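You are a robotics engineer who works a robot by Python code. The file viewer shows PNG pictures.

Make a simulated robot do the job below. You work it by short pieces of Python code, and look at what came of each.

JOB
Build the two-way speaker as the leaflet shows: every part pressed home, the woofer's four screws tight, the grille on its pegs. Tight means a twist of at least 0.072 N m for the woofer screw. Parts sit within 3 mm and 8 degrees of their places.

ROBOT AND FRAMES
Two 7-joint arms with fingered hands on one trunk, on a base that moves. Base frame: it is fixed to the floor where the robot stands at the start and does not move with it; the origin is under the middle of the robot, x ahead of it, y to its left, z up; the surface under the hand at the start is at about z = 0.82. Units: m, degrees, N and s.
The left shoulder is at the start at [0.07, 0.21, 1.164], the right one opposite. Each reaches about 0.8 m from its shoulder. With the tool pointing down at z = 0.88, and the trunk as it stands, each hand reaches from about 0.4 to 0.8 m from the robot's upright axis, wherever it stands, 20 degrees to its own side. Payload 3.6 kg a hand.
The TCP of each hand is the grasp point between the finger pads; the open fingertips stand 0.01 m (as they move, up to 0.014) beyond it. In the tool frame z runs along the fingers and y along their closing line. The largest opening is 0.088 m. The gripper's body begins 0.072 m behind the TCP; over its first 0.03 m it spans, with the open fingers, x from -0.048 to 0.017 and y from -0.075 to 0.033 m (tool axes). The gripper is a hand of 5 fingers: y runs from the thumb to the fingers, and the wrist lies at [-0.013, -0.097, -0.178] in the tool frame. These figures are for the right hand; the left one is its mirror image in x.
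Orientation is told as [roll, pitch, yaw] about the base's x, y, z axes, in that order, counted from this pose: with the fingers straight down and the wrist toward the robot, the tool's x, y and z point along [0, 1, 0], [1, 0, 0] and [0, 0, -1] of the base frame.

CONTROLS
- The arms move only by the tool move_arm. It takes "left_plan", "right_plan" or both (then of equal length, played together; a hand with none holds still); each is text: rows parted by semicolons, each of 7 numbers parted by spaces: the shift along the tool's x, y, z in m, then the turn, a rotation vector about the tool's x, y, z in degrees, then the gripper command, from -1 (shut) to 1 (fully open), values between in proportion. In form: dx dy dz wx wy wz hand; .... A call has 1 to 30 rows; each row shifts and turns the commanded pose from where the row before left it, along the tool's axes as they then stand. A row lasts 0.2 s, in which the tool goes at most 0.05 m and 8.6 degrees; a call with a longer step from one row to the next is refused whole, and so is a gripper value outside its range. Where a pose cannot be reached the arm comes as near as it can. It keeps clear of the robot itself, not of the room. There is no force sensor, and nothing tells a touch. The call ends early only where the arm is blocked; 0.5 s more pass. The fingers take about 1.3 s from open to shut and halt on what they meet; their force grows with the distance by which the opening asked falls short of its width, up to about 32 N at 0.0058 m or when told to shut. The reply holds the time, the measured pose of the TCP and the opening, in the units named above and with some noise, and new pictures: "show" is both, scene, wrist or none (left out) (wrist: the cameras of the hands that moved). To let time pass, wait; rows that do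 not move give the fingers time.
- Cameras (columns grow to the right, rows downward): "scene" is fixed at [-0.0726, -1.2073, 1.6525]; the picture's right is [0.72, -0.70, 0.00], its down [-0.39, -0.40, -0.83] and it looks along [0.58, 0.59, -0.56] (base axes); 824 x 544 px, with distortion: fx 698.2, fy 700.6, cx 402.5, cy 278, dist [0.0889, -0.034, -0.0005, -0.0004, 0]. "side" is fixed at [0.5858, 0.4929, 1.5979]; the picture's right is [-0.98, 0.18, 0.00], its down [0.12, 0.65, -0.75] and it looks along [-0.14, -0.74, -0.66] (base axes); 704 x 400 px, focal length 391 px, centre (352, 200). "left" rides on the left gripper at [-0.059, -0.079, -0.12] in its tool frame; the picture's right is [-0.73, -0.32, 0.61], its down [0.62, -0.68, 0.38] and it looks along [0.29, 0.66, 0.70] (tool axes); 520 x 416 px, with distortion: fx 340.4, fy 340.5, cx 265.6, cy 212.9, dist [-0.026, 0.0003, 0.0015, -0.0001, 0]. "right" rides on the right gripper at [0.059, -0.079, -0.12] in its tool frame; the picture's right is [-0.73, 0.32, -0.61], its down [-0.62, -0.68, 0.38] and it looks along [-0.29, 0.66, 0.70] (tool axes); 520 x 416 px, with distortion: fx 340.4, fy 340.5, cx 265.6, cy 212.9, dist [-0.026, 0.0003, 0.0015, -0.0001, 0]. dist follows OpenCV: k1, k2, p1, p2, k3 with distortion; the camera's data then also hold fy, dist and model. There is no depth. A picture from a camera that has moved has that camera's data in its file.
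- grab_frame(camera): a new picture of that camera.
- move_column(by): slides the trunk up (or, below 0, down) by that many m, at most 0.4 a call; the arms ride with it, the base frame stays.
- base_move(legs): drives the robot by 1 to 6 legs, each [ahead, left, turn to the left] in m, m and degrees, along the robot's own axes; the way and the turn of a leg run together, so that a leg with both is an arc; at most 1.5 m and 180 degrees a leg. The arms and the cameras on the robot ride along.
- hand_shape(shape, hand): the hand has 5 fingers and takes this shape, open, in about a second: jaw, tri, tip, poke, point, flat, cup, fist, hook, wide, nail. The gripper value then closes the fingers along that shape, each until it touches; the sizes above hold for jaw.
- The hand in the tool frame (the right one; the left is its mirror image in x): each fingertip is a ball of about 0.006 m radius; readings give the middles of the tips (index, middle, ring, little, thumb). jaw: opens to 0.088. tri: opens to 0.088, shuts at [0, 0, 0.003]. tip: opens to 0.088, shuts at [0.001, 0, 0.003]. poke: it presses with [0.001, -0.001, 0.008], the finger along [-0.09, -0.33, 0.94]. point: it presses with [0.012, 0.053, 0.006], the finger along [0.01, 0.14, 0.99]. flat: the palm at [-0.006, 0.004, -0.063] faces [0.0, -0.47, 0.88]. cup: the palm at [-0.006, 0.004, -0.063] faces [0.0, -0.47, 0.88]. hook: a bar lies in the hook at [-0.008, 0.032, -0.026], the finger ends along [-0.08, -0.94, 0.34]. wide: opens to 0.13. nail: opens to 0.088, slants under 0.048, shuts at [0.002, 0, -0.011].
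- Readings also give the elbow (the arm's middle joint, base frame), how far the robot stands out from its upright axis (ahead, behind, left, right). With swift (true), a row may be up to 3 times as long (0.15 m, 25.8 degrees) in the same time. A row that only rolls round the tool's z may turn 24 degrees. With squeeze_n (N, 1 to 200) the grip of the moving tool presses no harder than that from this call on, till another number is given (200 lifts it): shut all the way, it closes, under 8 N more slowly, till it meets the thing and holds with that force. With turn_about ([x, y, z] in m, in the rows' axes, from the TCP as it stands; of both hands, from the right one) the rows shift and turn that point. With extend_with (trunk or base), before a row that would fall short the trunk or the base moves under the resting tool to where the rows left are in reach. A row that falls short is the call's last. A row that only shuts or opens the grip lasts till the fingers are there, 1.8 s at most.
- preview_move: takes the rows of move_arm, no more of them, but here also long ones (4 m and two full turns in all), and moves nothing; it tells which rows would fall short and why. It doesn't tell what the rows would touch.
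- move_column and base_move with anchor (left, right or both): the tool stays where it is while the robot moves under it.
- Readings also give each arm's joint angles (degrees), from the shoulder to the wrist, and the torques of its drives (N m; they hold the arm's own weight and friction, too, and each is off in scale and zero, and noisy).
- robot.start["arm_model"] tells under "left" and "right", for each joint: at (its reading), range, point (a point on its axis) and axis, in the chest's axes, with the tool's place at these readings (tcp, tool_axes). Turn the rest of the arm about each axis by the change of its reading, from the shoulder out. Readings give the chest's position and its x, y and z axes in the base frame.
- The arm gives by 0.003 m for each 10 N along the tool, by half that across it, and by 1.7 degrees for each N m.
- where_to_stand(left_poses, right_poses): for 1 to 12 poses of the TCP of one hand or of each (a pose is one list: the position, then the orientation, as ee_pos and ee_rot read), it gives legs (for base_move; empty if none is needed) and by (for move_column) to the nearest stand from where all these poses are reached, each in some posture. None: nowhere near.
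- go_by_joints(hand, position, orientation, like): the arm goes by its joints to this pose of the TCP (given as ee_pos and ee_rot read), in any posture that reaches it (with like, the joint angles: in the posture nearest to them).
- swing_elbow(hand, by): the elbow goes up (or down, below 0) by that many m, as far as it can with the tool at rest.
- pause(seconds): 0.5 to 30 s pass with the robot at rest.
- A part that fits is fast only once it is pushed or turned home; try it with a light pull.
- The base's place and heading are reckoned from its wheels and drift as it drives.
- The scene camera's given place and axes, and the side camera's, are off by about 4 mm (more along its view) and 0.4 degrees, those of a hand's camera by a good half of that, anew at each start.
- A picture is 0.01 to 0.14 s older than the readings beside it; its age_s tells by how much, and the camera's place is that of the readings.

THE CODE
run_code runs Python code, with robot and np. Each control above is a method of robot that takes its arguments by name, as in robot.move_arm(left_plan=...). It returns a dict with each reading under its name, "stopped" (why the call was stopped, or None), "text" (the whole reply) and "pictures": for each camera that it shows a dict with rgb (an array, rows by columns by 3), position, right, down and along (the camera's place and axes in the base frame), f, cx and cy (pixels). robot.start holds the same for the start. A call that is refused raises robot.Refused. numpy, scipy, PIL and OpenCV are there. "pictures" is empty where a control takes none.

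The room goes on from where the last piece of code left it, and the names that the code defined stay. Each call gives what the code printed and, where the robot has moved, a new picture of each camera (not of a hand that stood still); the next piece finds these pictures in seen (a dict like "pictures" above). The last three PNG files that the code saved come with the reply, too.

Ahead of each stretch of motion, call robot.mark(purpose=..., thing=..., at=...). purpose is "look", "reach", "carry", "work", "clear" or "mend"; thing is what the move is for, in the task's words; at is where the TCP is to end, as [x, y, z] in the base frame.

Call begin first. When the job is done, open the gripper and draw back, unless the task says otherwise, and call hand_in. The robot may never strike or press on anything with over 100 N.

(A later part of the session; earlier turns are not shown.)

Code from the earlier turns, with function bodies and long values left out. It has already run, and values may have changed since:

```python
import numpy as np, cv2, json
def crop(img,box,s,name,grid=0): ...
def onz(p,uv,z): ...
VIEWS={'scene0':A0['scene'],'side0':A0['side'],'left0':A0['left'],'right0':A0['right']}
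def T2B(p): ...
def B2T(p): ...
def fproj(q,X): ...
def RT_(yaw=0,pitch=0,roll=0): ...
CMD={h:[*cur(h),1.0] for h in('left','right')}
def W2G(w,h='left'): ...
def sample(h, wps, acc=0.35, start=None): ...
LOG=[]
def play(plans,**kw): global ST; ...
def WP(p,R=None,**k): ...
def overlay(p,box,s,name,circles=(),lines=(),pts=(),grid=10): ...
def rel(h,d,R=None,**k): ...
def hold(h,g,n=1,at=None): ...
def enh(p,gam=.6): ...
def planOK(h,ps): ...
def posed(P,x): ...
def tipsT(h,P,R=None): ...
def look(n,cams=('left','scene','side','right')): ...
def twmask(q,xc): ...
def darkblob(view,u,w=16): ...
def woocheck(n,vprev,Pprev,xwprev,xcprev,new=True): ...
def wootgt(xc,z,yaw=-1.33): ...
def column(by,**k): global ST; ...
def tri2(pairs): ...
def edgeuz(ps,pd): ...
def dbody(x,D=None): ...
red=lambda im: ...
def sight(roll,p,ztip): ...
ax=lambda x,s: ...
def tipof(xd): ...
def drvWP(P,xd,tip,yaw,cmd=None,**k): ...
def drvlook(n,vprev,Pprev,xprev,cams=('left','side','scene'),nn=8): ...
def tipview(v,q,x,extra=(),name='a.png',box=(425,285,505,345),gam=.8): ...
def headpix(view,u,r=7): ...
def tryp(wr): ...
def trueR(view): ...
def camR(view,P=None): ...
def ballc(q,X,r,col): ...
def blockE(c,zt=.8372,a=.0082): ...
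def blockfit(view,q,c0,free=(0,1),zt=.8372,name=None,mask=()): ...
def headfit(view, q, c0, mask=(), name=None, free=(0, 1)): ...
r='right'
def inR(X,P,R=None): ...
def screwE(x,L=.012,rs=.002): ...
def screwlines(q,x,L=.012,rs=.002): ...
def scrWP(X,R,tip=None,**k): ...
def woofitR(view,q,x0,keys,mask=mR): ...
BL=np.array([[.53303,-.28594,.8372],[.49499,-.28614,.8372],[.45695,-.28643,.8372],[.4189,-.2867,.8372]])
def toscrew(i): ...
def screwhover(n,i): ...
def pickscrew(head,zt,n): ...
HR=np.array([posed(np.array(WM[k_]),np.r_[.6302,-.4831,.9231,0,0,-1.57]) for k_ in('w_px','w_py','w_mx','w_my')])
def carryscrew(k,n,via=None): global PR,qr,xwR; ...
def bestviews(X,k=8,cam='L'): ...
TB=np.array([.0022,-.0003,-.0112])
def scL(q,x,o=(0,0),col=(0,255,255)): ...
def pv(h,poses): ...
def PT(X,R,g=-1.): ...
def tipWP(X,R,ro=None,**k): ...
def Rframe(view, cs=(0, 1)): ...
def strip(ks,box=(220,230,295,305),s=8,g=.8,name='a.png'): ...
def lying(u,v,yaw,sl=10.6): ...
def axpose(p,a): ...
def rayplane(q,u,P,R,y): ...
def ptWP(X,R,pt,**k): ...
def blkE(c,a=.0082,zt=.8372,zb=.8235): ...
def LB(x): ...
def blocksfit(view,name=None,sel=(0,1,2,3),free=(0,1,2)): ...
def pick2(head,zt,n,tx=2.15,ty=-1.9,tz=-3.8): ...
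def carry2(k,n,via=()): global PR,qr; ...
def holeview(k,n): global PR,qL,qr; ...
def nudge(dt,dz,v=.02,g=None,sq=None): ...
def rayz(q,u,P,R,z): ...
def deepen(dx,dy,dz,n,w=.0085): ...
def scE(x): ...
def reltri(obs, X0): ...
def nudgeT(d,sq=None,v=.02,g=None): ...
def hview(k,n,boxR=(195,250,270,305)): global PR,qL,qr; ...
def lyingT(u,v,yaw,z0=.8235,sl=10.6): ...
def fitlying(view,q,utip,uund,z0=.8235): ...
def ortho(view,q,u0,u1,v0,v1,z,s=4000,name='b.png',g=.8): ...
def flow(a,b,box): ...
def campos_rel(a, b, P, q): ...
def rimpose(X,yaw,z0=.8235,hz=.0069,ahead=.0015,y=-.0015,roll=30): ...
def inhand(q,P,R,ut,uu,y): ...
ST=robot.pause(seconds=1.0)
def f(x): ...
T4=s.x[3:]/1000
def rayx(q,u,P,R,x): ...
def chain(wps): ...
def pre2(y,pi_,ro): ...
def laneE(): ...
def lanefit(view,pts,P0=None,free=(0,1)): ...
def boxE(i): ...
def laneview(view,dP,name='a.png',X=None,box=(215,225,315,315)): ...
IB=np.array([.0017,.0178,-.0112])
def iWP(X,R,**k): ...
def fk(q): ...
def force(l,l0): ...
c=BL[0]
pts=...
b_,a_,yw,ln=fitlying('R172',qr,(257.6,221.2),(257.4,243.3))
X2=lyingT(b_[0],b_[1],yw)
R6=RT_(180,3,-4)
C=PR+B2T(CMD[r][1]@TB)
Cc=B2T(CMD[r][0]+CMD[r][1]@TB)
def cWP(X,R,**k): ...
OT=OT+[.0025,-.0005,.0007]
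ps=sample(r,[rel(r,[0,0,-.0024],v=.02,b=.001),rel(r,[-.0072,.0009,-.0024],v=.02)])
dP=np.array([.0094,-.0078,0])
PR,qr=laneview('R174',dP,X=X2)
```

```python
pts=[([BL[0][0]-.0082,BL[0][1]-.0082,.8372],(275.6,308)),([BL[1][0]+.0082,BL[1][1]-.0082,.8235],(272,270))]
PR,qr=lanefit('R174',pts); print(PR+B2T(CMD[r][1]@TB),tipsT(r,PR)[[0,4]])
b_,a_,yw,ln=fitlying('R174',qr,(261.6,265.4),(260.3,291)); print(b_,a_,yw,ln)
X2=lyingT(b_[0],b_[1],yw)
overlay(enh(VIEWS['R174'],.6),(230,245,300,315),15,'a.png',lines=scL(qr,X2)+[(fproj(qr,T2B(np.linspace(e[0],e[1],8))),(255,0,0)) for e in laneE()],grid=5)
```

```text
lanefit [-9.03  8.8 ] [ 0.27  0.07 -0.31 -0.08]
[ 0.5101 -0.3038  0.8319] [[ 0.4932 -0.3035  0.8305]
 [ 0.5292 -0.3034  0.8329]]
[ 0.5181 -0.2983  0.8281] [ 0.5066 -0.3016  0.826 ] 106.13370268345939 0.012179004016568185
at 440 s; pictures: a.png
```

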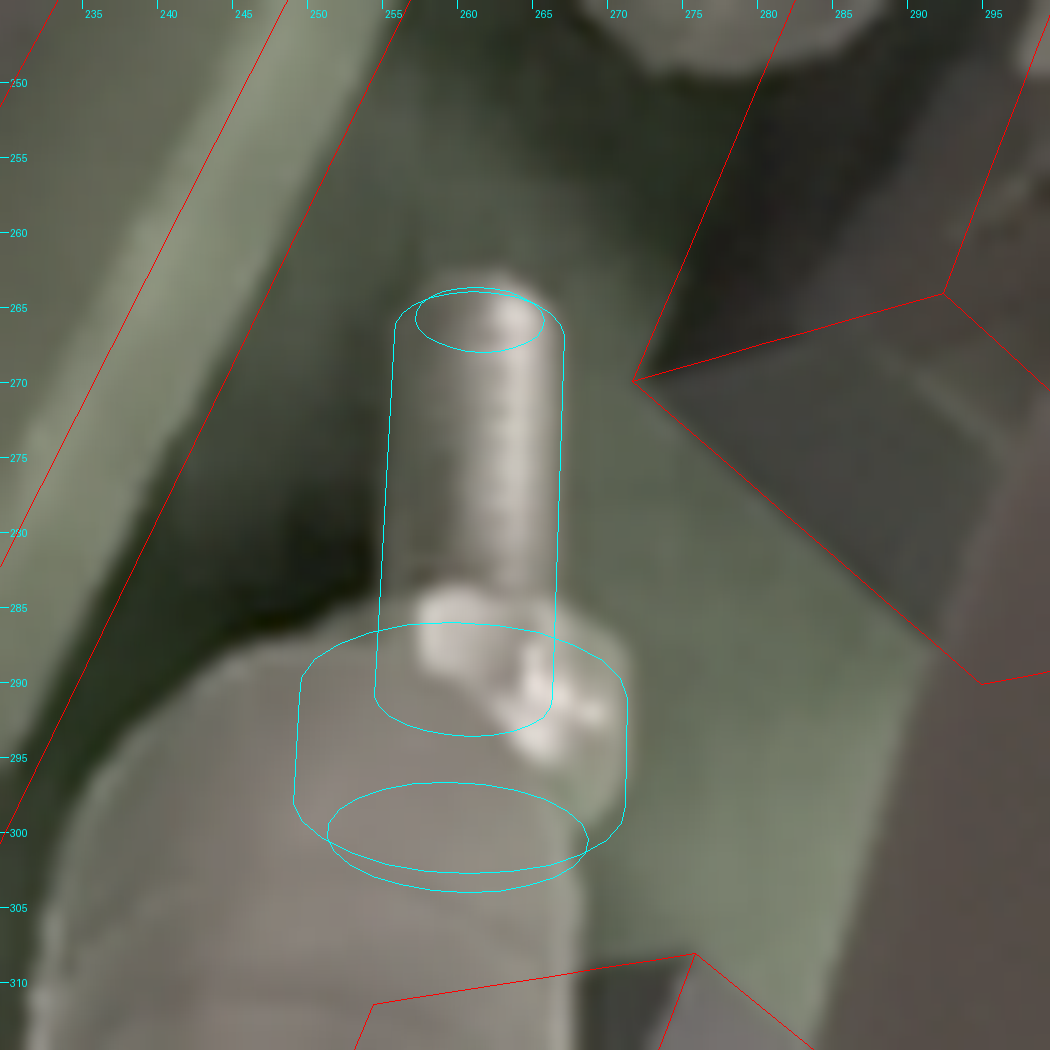

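```python
ps=sample(r,[rel(r,[.0038,.0017,-.0002],v=.015)]); ps+=hold(r,-1.,1,at=ps[-1])
play({r:ps},squeeze_n=3); look(175,('right',)); print(force(LOG[-1],LOG[-4]),ST['right_fingertips'][0],ST['right_fingertips'][4])
dP=np.array([.009,-.0085,0]); PR,qr=laneview('R175',dP,X=X2); print(PR+B2T(CMD[r][1]@TB),tipsT(r,PR)[[0,4]])
```

```text
TEXT: ["right joints allow a turn about the tool's z of: [90.0, 0.0]"]
right t 441.6 T [ 0.5028 -0.2901  0.8209] rpy [  -3.9    3.1 -179.9] err mm [-4.6  0.7  1.5] deg [-0.1 -0.1  0.1] w 0.0133 chest 1.2314 
   q [71.5, -18.1, -114.9, 40.6, -55.8, 80.1, 51.0] 
   tq [12.27, -3.63, 3.94, -0.44, 0.32, 0.0, -0.07] stopped None
R175 tool by cam pose [ 0.5051 -0.291   0.8216] minus cmd [-2.4 -0.2  2.2] [ 0.11 -0.01  0.2 ]
(array([ 0.4, -1.4,  2.2]), array([-0.15, -0.87, -0.03, -0.88, -0.13,  0.12, -0.06])) [0.0019, 0.0104, -0.0099] [0.0023, -0.0172, -0.0112]
[ 0.5127 -0.302   0.8323] [[ 0.502  -0.3017  0.8305]
 [ 0.5295 -0.3021  0.8332]]
at 442 s; pictures: scene, right, side, a.png
```

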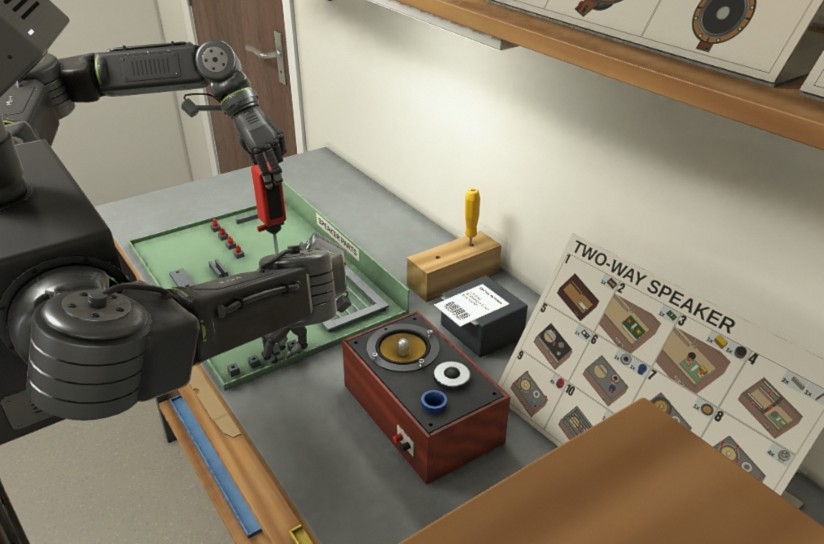

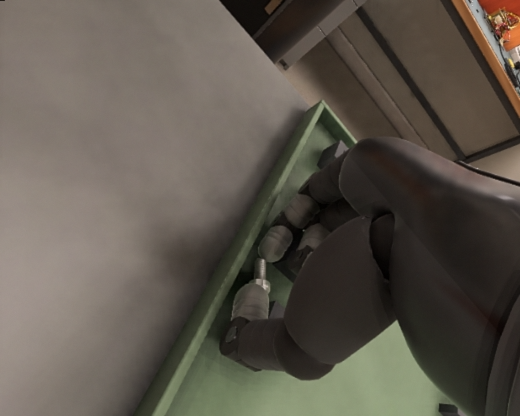

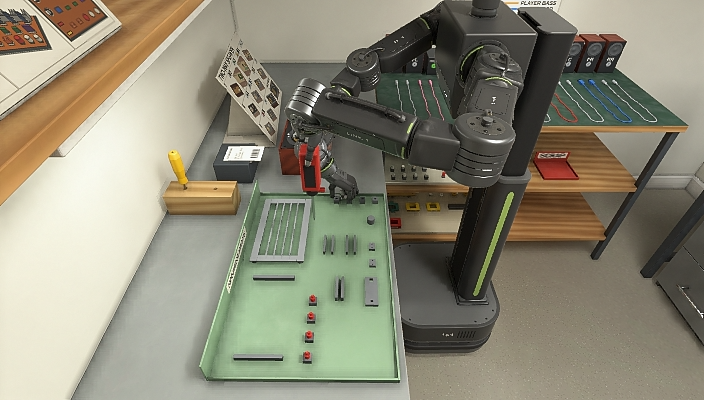

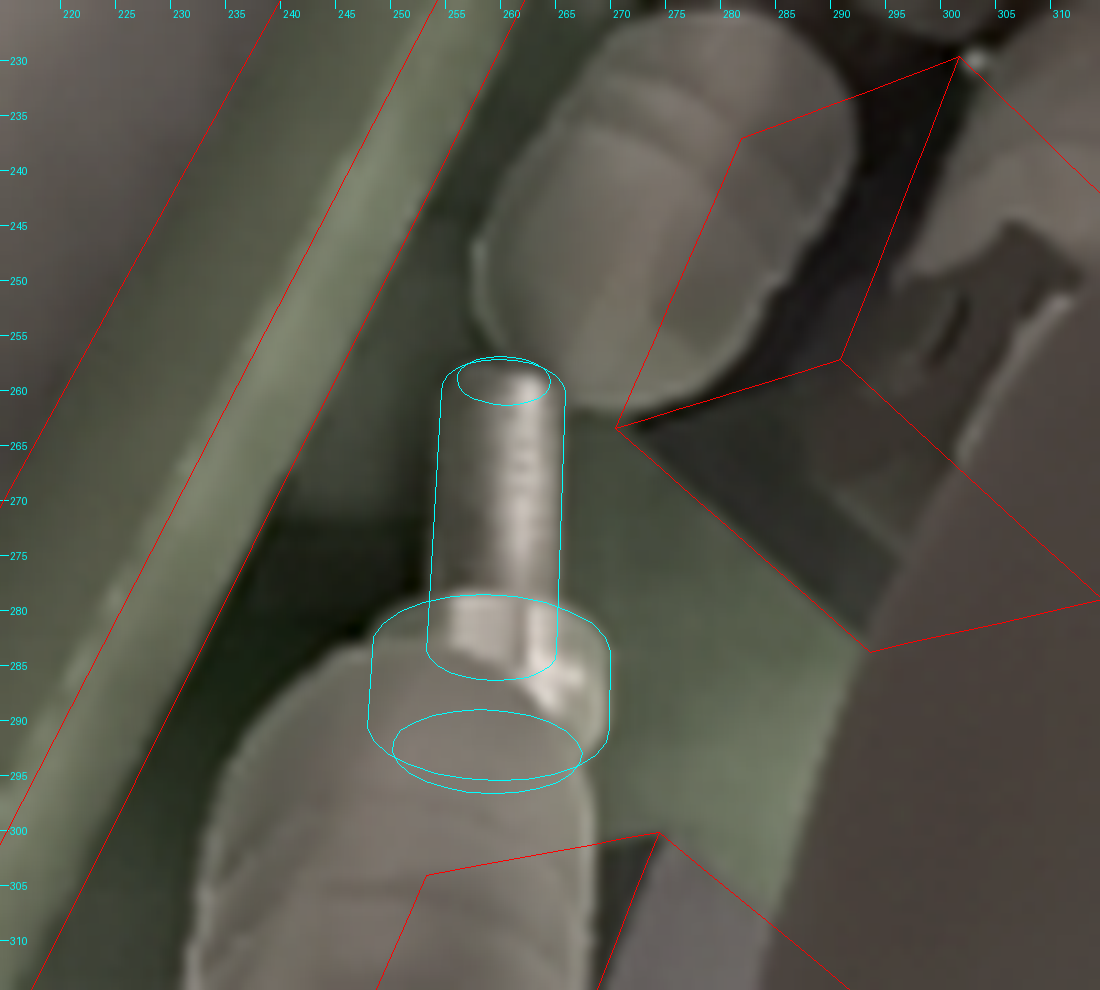

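```python
Cc=B2T(CMD[r][0]+CMD[r][1]@TB); OT=np.array([.5127,-.302,.8323])-Cc; print(OT)
ps=sample(r,[cWP([.5127,-.302,.851],R6,v=.05,b=.004),cWP([.506,-.268,.851],RT_(162,3,-4),v=.12,b=.015),cWP([.488,-.230,.842],RT_(130,3,-4),v=.12,b=.006),cWP([.486,-.226,.8335],RT_(124,3,-4),v=.04)],acc=.35)
print(len(ps),planOK(r,ps))
if planOK(r,ps):
    robot.mark(purpose='mend',thing='woofer screw that fell into the tray',at=list(ps[-1][0]))
    play({r:ps},squeeze_n=2); look(176,('right',)); print(ST['right_fingertips'][0],ST['right_fingertips'][4])
    strip(['R175','R176'],box=(225,225,305,315),s=8)
```

```text
[ 0.0055 -0.0082  0.0018]
13 True
TEXT: ["right joints allow a turn about the tool's z of: [30.0, -20.0]"]
right t 445.3 T [ 0.4796 -0.2175  0.8213] rpy [ -3.8   3.1 124.3] err mm [-3.5 -1.1  0.7] deg [-0.2  0.1  0.3] w 0.0002 chest 1.2311 
   q [60.3, -9.0, -94.4, 62.7, -89.2, 54.3, 119.1] 
   tq [11.72, -4.38, 5.09, 2.31, 0.43, -0.14, 0.01] stopped None
R176 tool by cam pose [ 0.4806 -0.2151  0.8216] minus cmd [-2.5  1.3  1. ] [-0.22  0.05  0.32]
[0.004, 0.0034, -0.0096] [0.0021, -0.0067, -0.0108]
at 445 s; pictures: scene, right, side, a.png
```

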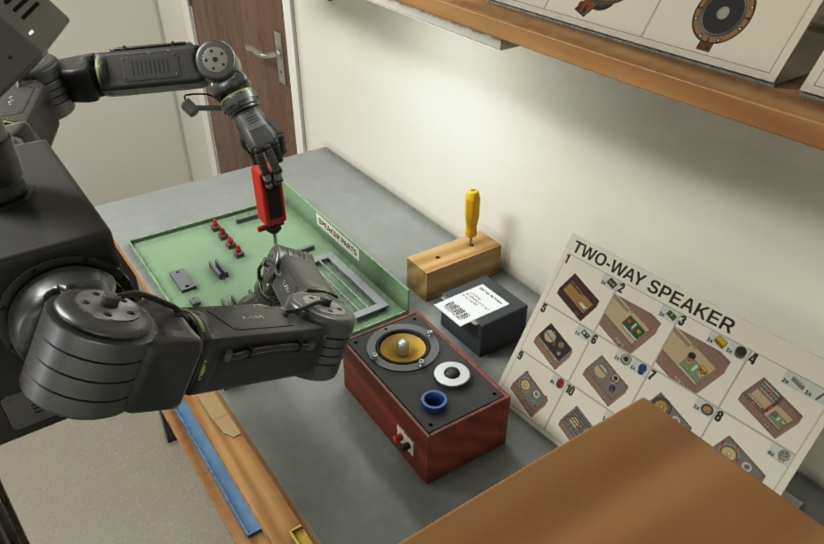

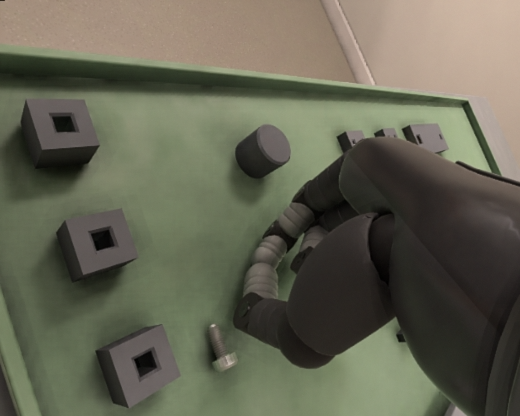

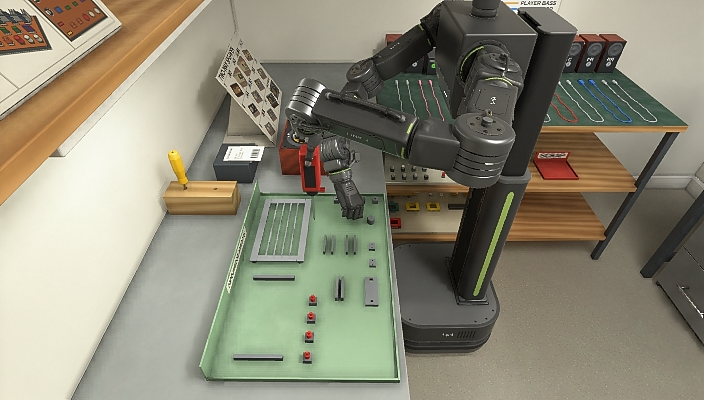

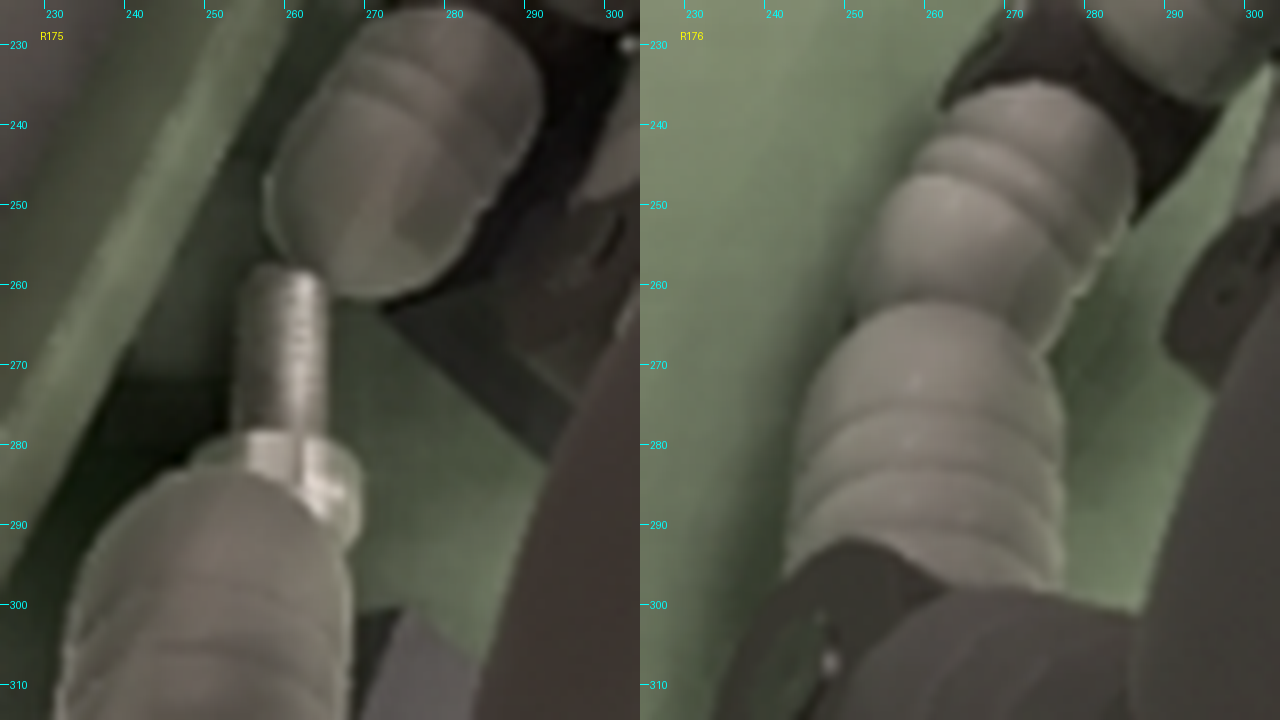

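```python
PR,qr=camR('R176')
crop(enh(VIEWS['R176'],.7),(190,312,260,382),14,'a.png',5)
BLo=BL.copy()
for i,u in((1,(146,361)),(2,(104,238)),(3,(64,122.5))): print(i,B2T(onz(qr,u,.8372)),B2T(onz(qr,u,.8372))-BLo[i])
print(fitlying('R176',qr,(213.5,327),(223,357.5)))
print(B2T(onz(qr,(271,144),.845)))
```

```text
1 [ 0.4867 -0.2771  0.8372] [-0.0083  0.009   0.    ]
2 [ 0.4489 -0.2764  0.8372] [-0.0081  0.01    0.    ]
3 [ 0.4111 -0.2762  0.8372] [-0.0078  0.0105  0.    ]
(array([ 0.5012, -0.2483,  0.8281]), array([ 0.4903, -0.2463,  0.826 ]), np.float64(79.4327007527057), np.float64(0.011272232050779964))
[ 0.4289 -0.1984  0.845 ]
at 445 s; pictures: a.png
```

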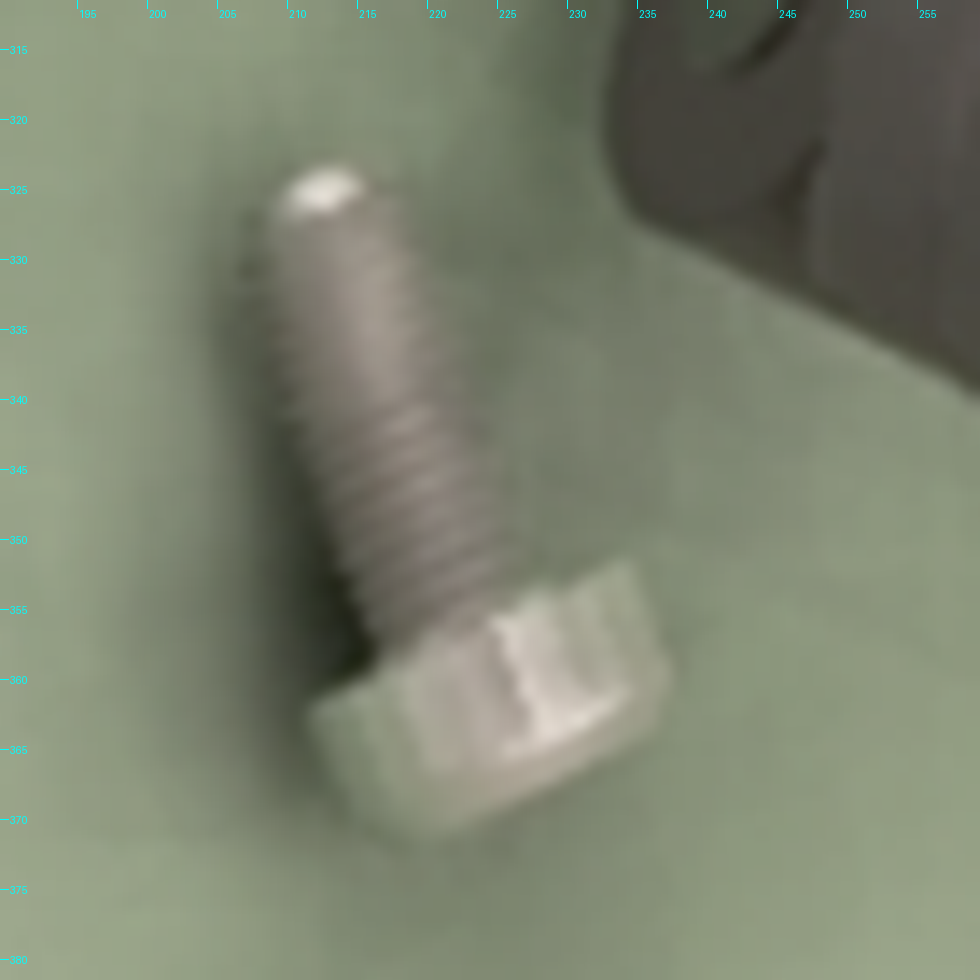

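```python
b_,a_,yw,ln=fitlying('R176',qr,(213,325.8),(222.8,356.9)); print(b_,a_,yw,ln)
X2=lyingT(b_[0],b_[1],yw)
BL=BLo+np.array([[-.0084,.0085,0],[-.0083,.0091,0],[-.0081,.0098,0],[-.0079,.0105,0]])
def boxd(p,c):
    d=np.maximum(np.abs(p[:,:2]-c[:2])-.0082,0); dz=np.maximum(p[:,2]-.8372,0); return np.sqrt((d**2).sum(1)+dz**2)
def thumbclear(P,R_,hy=.0145):
    b=np.array([.002,-hy,-.0118]); j=np.array([.002,-hy-.0225,-.0255]); k=np.array([-.001,-.046,-.06])
    W=lambda A:P+B2T(np.array(A)@R_.T)
    out=[]
    for c in BL[:2]:
        d1=(boxd(W(np.linspace(b,j,20)),c)-np.linspace(.0064,.007,20)).min()
        th=np.linspace(0,2*np.pi,24); d2=min(boxd(W(np.c_[np.full(24,x),j[1]+.0072*np.cos(th),j[2]+.0072*np.sin(th)]),c).min() for x in np.linspace(-.0065,.0105,8))
        d3=(boxd(W(np.linspace(j,k,20)),c)-.0085).min(); out+= [d1,d2,d3]
    return np.round(np.array(out)*1000,1)
for y in(79,82,85,88,91):
    for ro in(30,25):
        Pg,Rg=rimpose(X2,y,roll=ro); print(y,ro,thumbclear(Pg,Rg))
```

```text
[ 0.5009 -0.2483  0.8281] [ 0.4898 -0.2463  0.826 ] 79.81113104771606 0.011516709419309537
79 30 [ 7.5  5.   6.  -0.3  1.6  1.1]
79 25 [ 8.5  6.3  7.4 -0.7  1.2  0.7]
82 30 [5.9 3.6 4.3 0.7 2.5 2.8]
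82 25 [6.9 4.8 5.7 0.4 2.1 2.2]
85 30 [4.2 2.2 2.7 1.7 3.6 4.5]
85 25 [5.3 3.5 4.  1.4 3.  3.8]
88 30 [2.6 1.3 1.1 2.7 4.4 6.2]
88 25 [3.7 2.  2.4 2.4 3.6 5.4]
91 30 [ 1.1  0.  -0.3  3.7  5.7  7.9]
91 25 [2.2 0.8 0.9 3.4 4.8 7.1]
at 445 s; pictures: none, as the robot has not moved
```

```python
Pg,Rg=rimpose(X2,86); RO2=np.array([-.0024,.0006,.0012]); print(Pg)
ps=sample(r,[rel(r,[.002,-.003,.02],RT_(116,2,2),v=.08,b=.008,g=W2G(.012,r)),WP(Pg-RO2+[0,0,.024],RT_(88,0,28),b=.006,g=W2G(.018,r)),WP(Pg-RO2+[0,0,.012],Rg,v=.05)])
ps3=sample(r,[WP(Pg-RO2,Rg)],start=ps[-1])
print(len(ps),planOK(r,ps+ps3))
if planOK(r,ps+ps3):
    robot.mark(purpose='reach',thing='woofer screw',at=list(T2B(Pg)))
    play({r:ps}); look(177,('right',)); PR,qr=camR('R177'); print(PR-Pg)
    overlay(enh(VIEWS['R177'],.7),(195,230,345,416),6,'a.png',lines=scL(qr,X2)+[(fproj(qr,T2B(np.linspace(e[0],e[1],8))),(255,0,0)) for e in np.array(boxE(0)+boxE(1))],grid=10)
    crop(enh(VIEWS['R177'],.7),(215,255,285,305),14,'b.png',5)
```

```text
[ 0.4988 -0.2467  0.8196]
11 True
TEXT: ["right joints allow a turn about the tool's z of: [10.0, -20.0]"]
right t 447.9 T [ 0.4981 -0.2471  0.8324] rpy [30.3  0.2 86.3] err mm [-3.1  0.2  2. ] deg [-0.2  0.3  0.3] w 0.0176 chest 1.2311 
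   q [56.5, -3.9, -85.4, 53.9, -74.7, 58.0, 145.8] 
   tq [12.14, -3.08, 4.28, 2.73, 0.56, -0.1, -0.01] stopped None
R177 tool by cam pose [ 0.4997 -0.247   0.8321] minus cmd [-1.6  0.3  1.7] [-0.11  0.15  0.22]
[ 0.0001 -0.0004  0.0127]
at 448 s; pictures: scene, right, side, a.png, b.png
```

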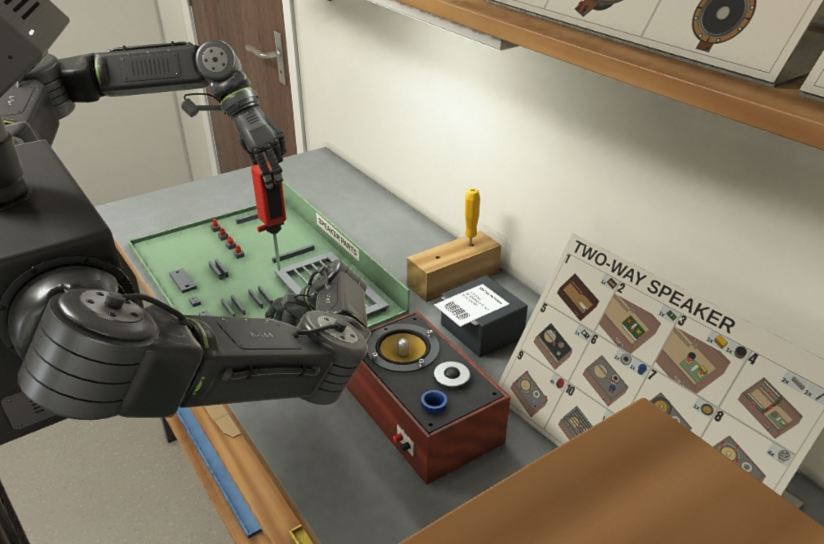

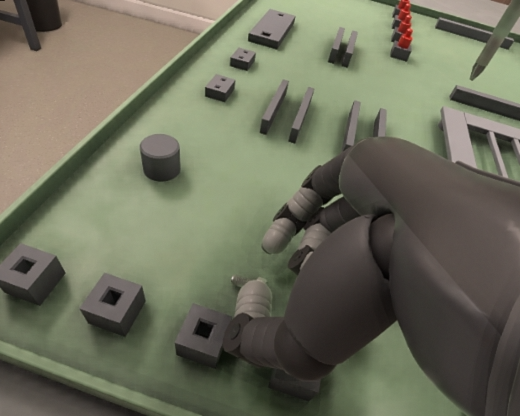

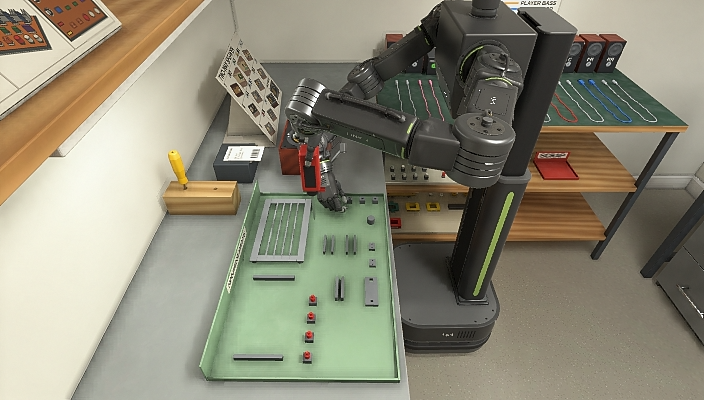

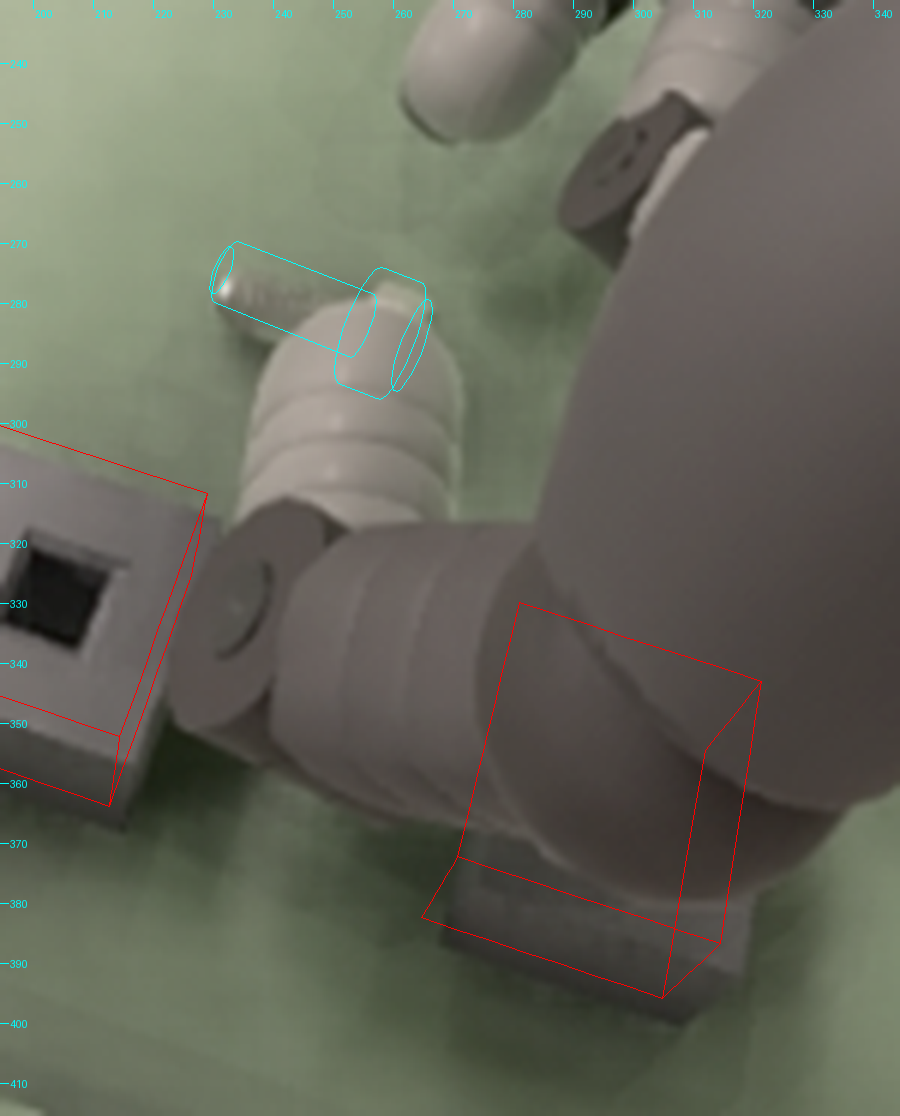

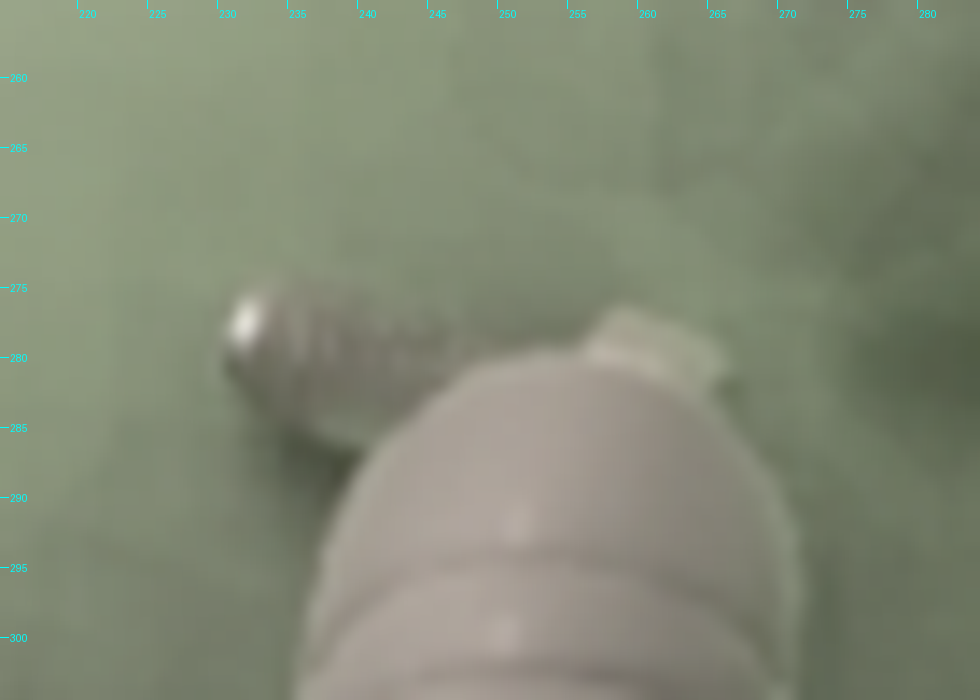

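```python
pts=[([BL[1][0]+.0082,BL[1][1]+.0082,.8372],(231.3,315.7)),([BL[1][0]+.0082,BL[1][1]-.0082,.8235],(215.3,368)),([BL[0][0]-.0082,BL[0][1]-.0082,.8235],(267.6,387)),([BL[0][0]+.0082,BL[0][1]-.0082,.8235],(308,400.3))]
PR,qr=lanefit('R177',pts); print(PR-Pg, fproj(qr,T2B(posed(np.array([[0,0,-.012],[0,0,0]]),X2))))
d=Pg-PR+[0,0,.0002]
play({r:sample(r,[rel(r,d*[1,1,.4],v=.03,b=.002),rel(r,d,v=.025)])})
look(178,('right',)); print(force(LOG[-1],LOG[-2])); P0,_=camR('R178'); print(P0)
strip(['R155','R178'],box=(215,240,285,300),s=10)
```

```text
lanefit [ 1.45 -1.21] [ 0.26  0.02 -0.14  0.1  -0.14 -0.16  0.03  0.04]
[-0.0014  0.0008  0.0127] [[233.6532 277.6673]
 [257.1239 286.9897]]
TEXT: ["right joints allow a turn about the tool's z of: [10.0, -10.0]"]
right t 449.1 T [ 0.4996 -0.2487  0.8206] rpy [30.2  0.3 86.3] err mm [-3.  -0.6  2.7] deg [-0.3  0.2  0.3] w 0.0181 chest 1.2304 
   q [55.5, -5.3, -85.2, 50.2, -74.3, 58.2, 142.9] 
   tq [11.87, -2.72, 2.77, 2.06, -0.1, -0.26, -0.02] stopped None
R178 tool by cam pose [ 0.5005 -0.2477  0.8208] minus cmd [-2.2  0.4  2.9] [-0.21  0.1   0.17]
(array([-0.8, -0.5,  3.8]), array([ 0.62, -0.47, -0.65,  0.17, -0.14,  0.04,  0.08]))
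[ 0.5    -0.2482  0.8207]
at 449 s; pictures: scene, right, side, a.png
```

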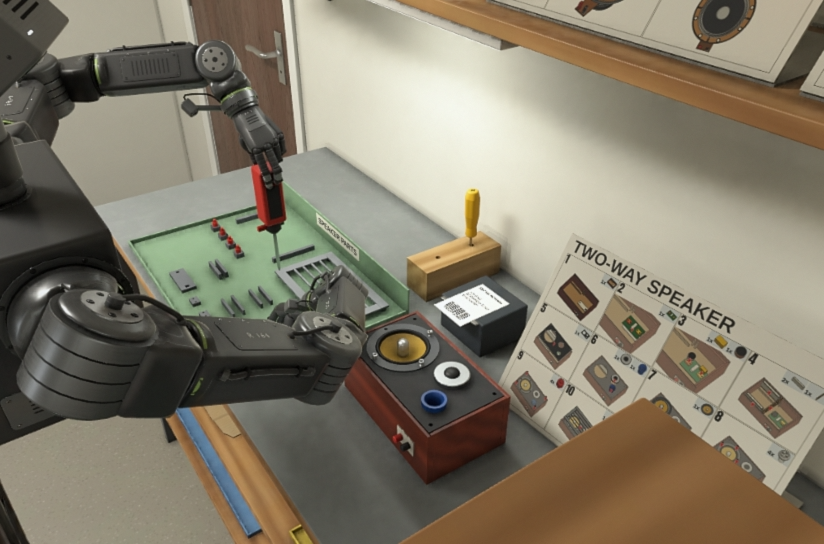

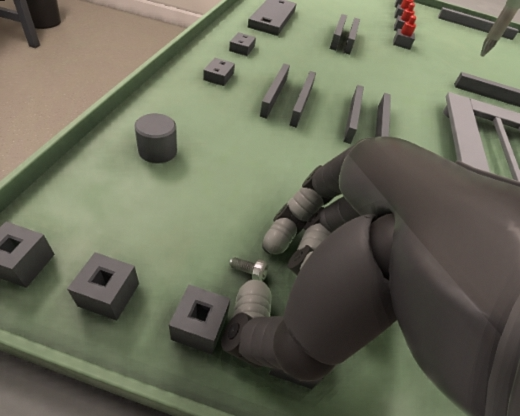

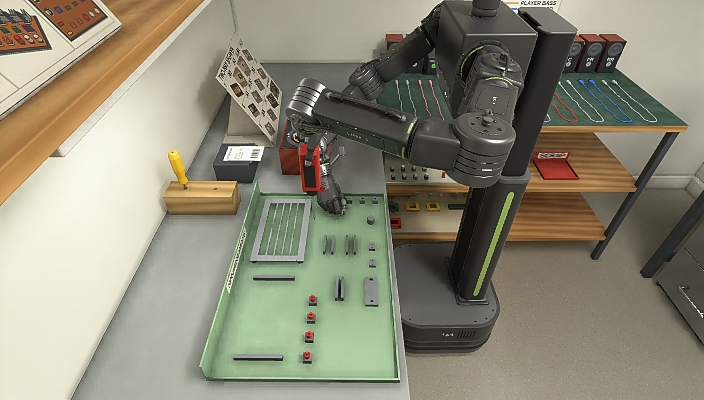

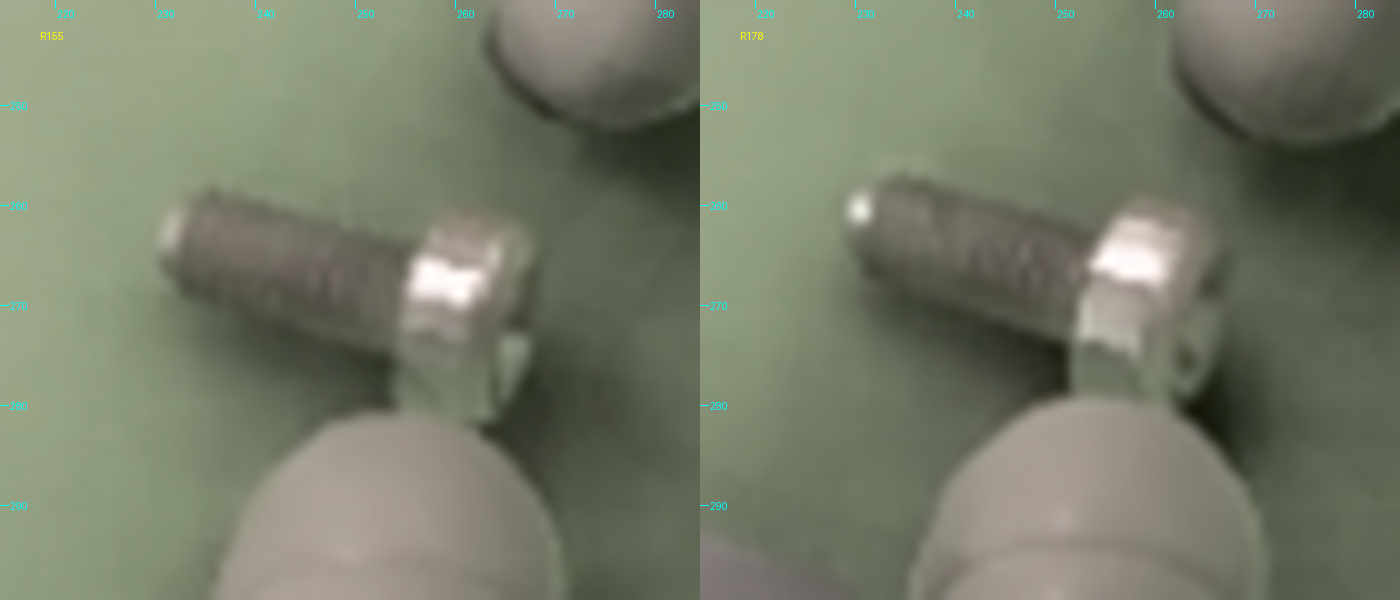

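```python
yw_=86; xh=np.array([-np.sin(np.radians(yw_)),np.cos(np.radians(yw_)),0]); yh=np.array([xh[1],-xh[0],0])
d=xh*.0013+yh*.0008+[0,0,.0001]
ps=sample(r,[rel(r,d,v=.01)]); ps+=hold(r,-1.,1,at=ps[-1])
play({r:ps},squeeze_n=2)
look(179,('right',)); PR,qr=camR('R179'); print(PR,ST['right_fingertips'][0],ST['right_fingertips'][4],force(LOG[-1],LOG[-3]))
strip(['R156','R179'],box=(215,240,285,300),s=10)
```

```text
TEXT: ["right joints allow a turn about the tool's z of: [10.0, -10.0]"]
right t 450.1 T [ 0.499  -0.2466  0.819 ] rpy [30.2  0.2 86.3] err mm [-2.4  0.5  1. ] deg [-0.2  0.2  0.3] w 0.0069 chest 1.2304 
   q [55.5, -5.2, -85.3, 50.7, -74.4, 58.0, 143.2] 
   tq [11.01, -2.9, 2.79, 1.62, -0.05, 0.19, -0.1] stopped None
R179 tool by cam pose [ 0.5004 -0.2461  0.8202] minus cmd [-1.   1.1  2.2] [-0.18  0.07  0.19]
[ 0.4997 -0.2464  0.8196] [0.0028, 0.007, -0.0096] [0.0031, -0.0115, -0.0106] (array([0.7, 0.6, 3.9]), array([ 0.41, -0.7 , -0.17, -0.44, -0.13,  0.1 , -0.02]))
at 450 s; pictures: scene, right, side, a.png
```

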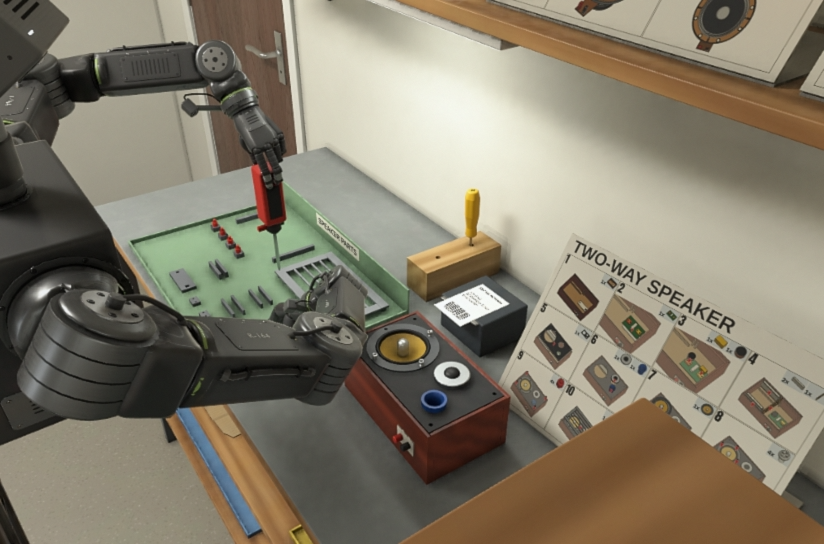

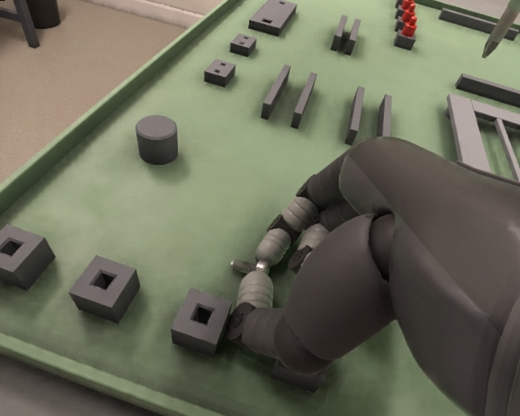

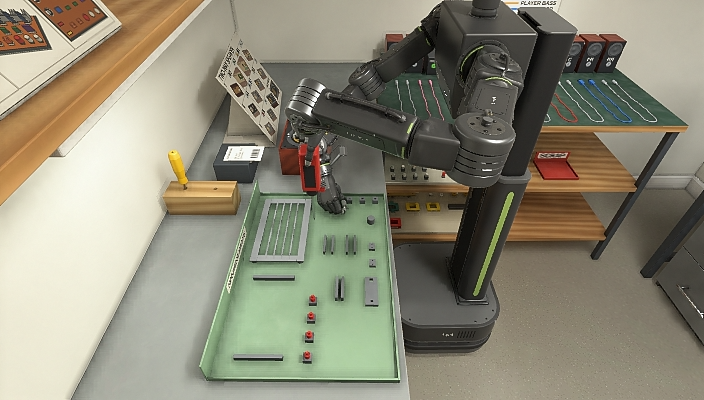

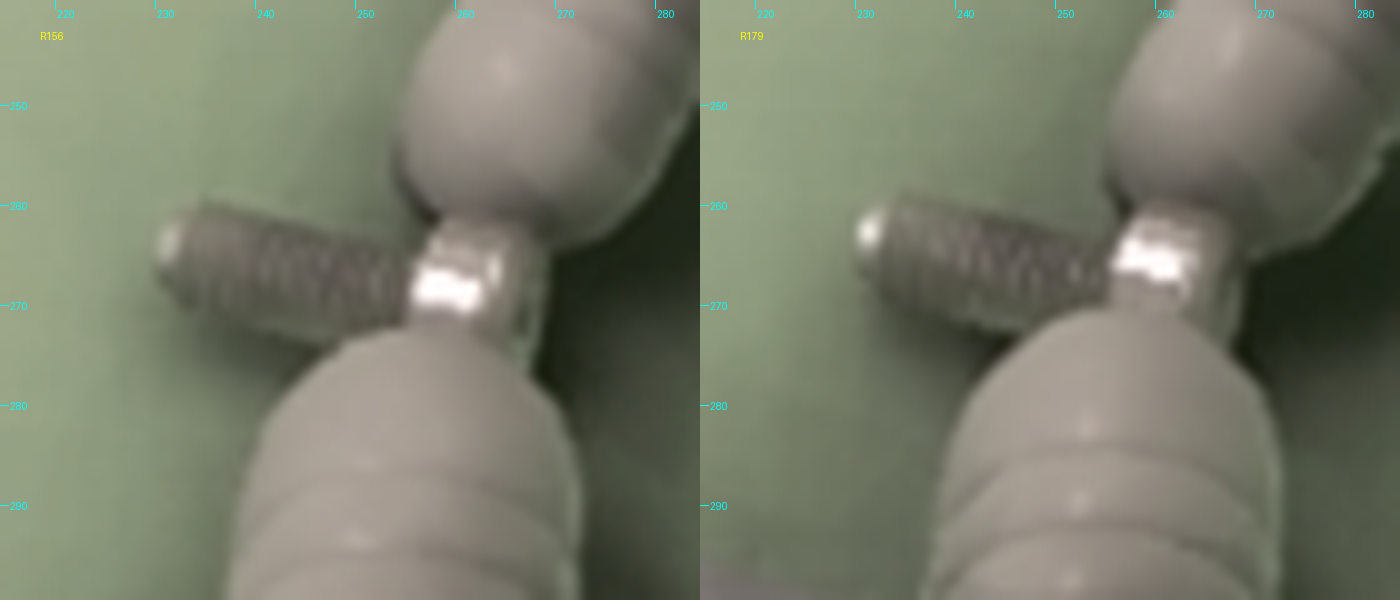

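```python
robot.mark(purpose='carry',thing='woofer screw',at=list(ptWP(HR[1]+[0,0,-.005],RT_(50,-1,-38),T4)['p']))
C0=B2T(CMD[r][0]+CMD[r][1]@TB)+RO2
ps=sample(r,[tipWP(C0+[0,0,.012],Rg,v=.035,b=.004),tipWP([.512,-.244,.858],RT_(62,-1,-5),v=.08)],acc=.25); print(len(ps))
play({r:ps},squeeze_n=1.3)
look(180,('right','left')); PR,qr=camR('R180'); print(PR,ST['right_fingertips'][0],ST['right_fingertips'][4])
strip(['R179','R180','R158'],box=(215,240,285,300),s=7); crop(enh(VIEWS['L180'],.8),(420,130,520,230),9,'b.png',10)
```

```text
12
TEXT: ["right joints allow a turn about the tool's z of: [60.0, -90.0]"]
right t 454.3 T [ 0.5152 -0.2457  0.8482] rpy [-5.1 -1.  62.1] err mm [-2.2 -0.1  2.4] deg [-0.  -0.1  0.1] w 0.0055 chest 1.2298 
   q [100.6, -20.4, -142.5, 90.4, 26.4, -25.0, 106.5] 
   tq [11.87, 1.92, 3.7, -1.65, -0.13, -0.09, -0.02] stopped None
L180 tool by cam pose [ 0.5766 -0.134   1.0962] minus cmd [ 1.7  0.6 -1.5] [-0.34 -0.37  0.26]
R180 tool by cam pose [ 0.5155 -0.2457  0.8482] minus cmd [-1.9 -0.1  2.4] [-0.14 -0.19  0.08]
[ 0.5154 -0.2457  0.8482] [0.0028, 0.007, -0.0096] [0.0022, -0.0124, -0.0112]
at 454 s; pictures: scene, right, side, a.png, b.png
```

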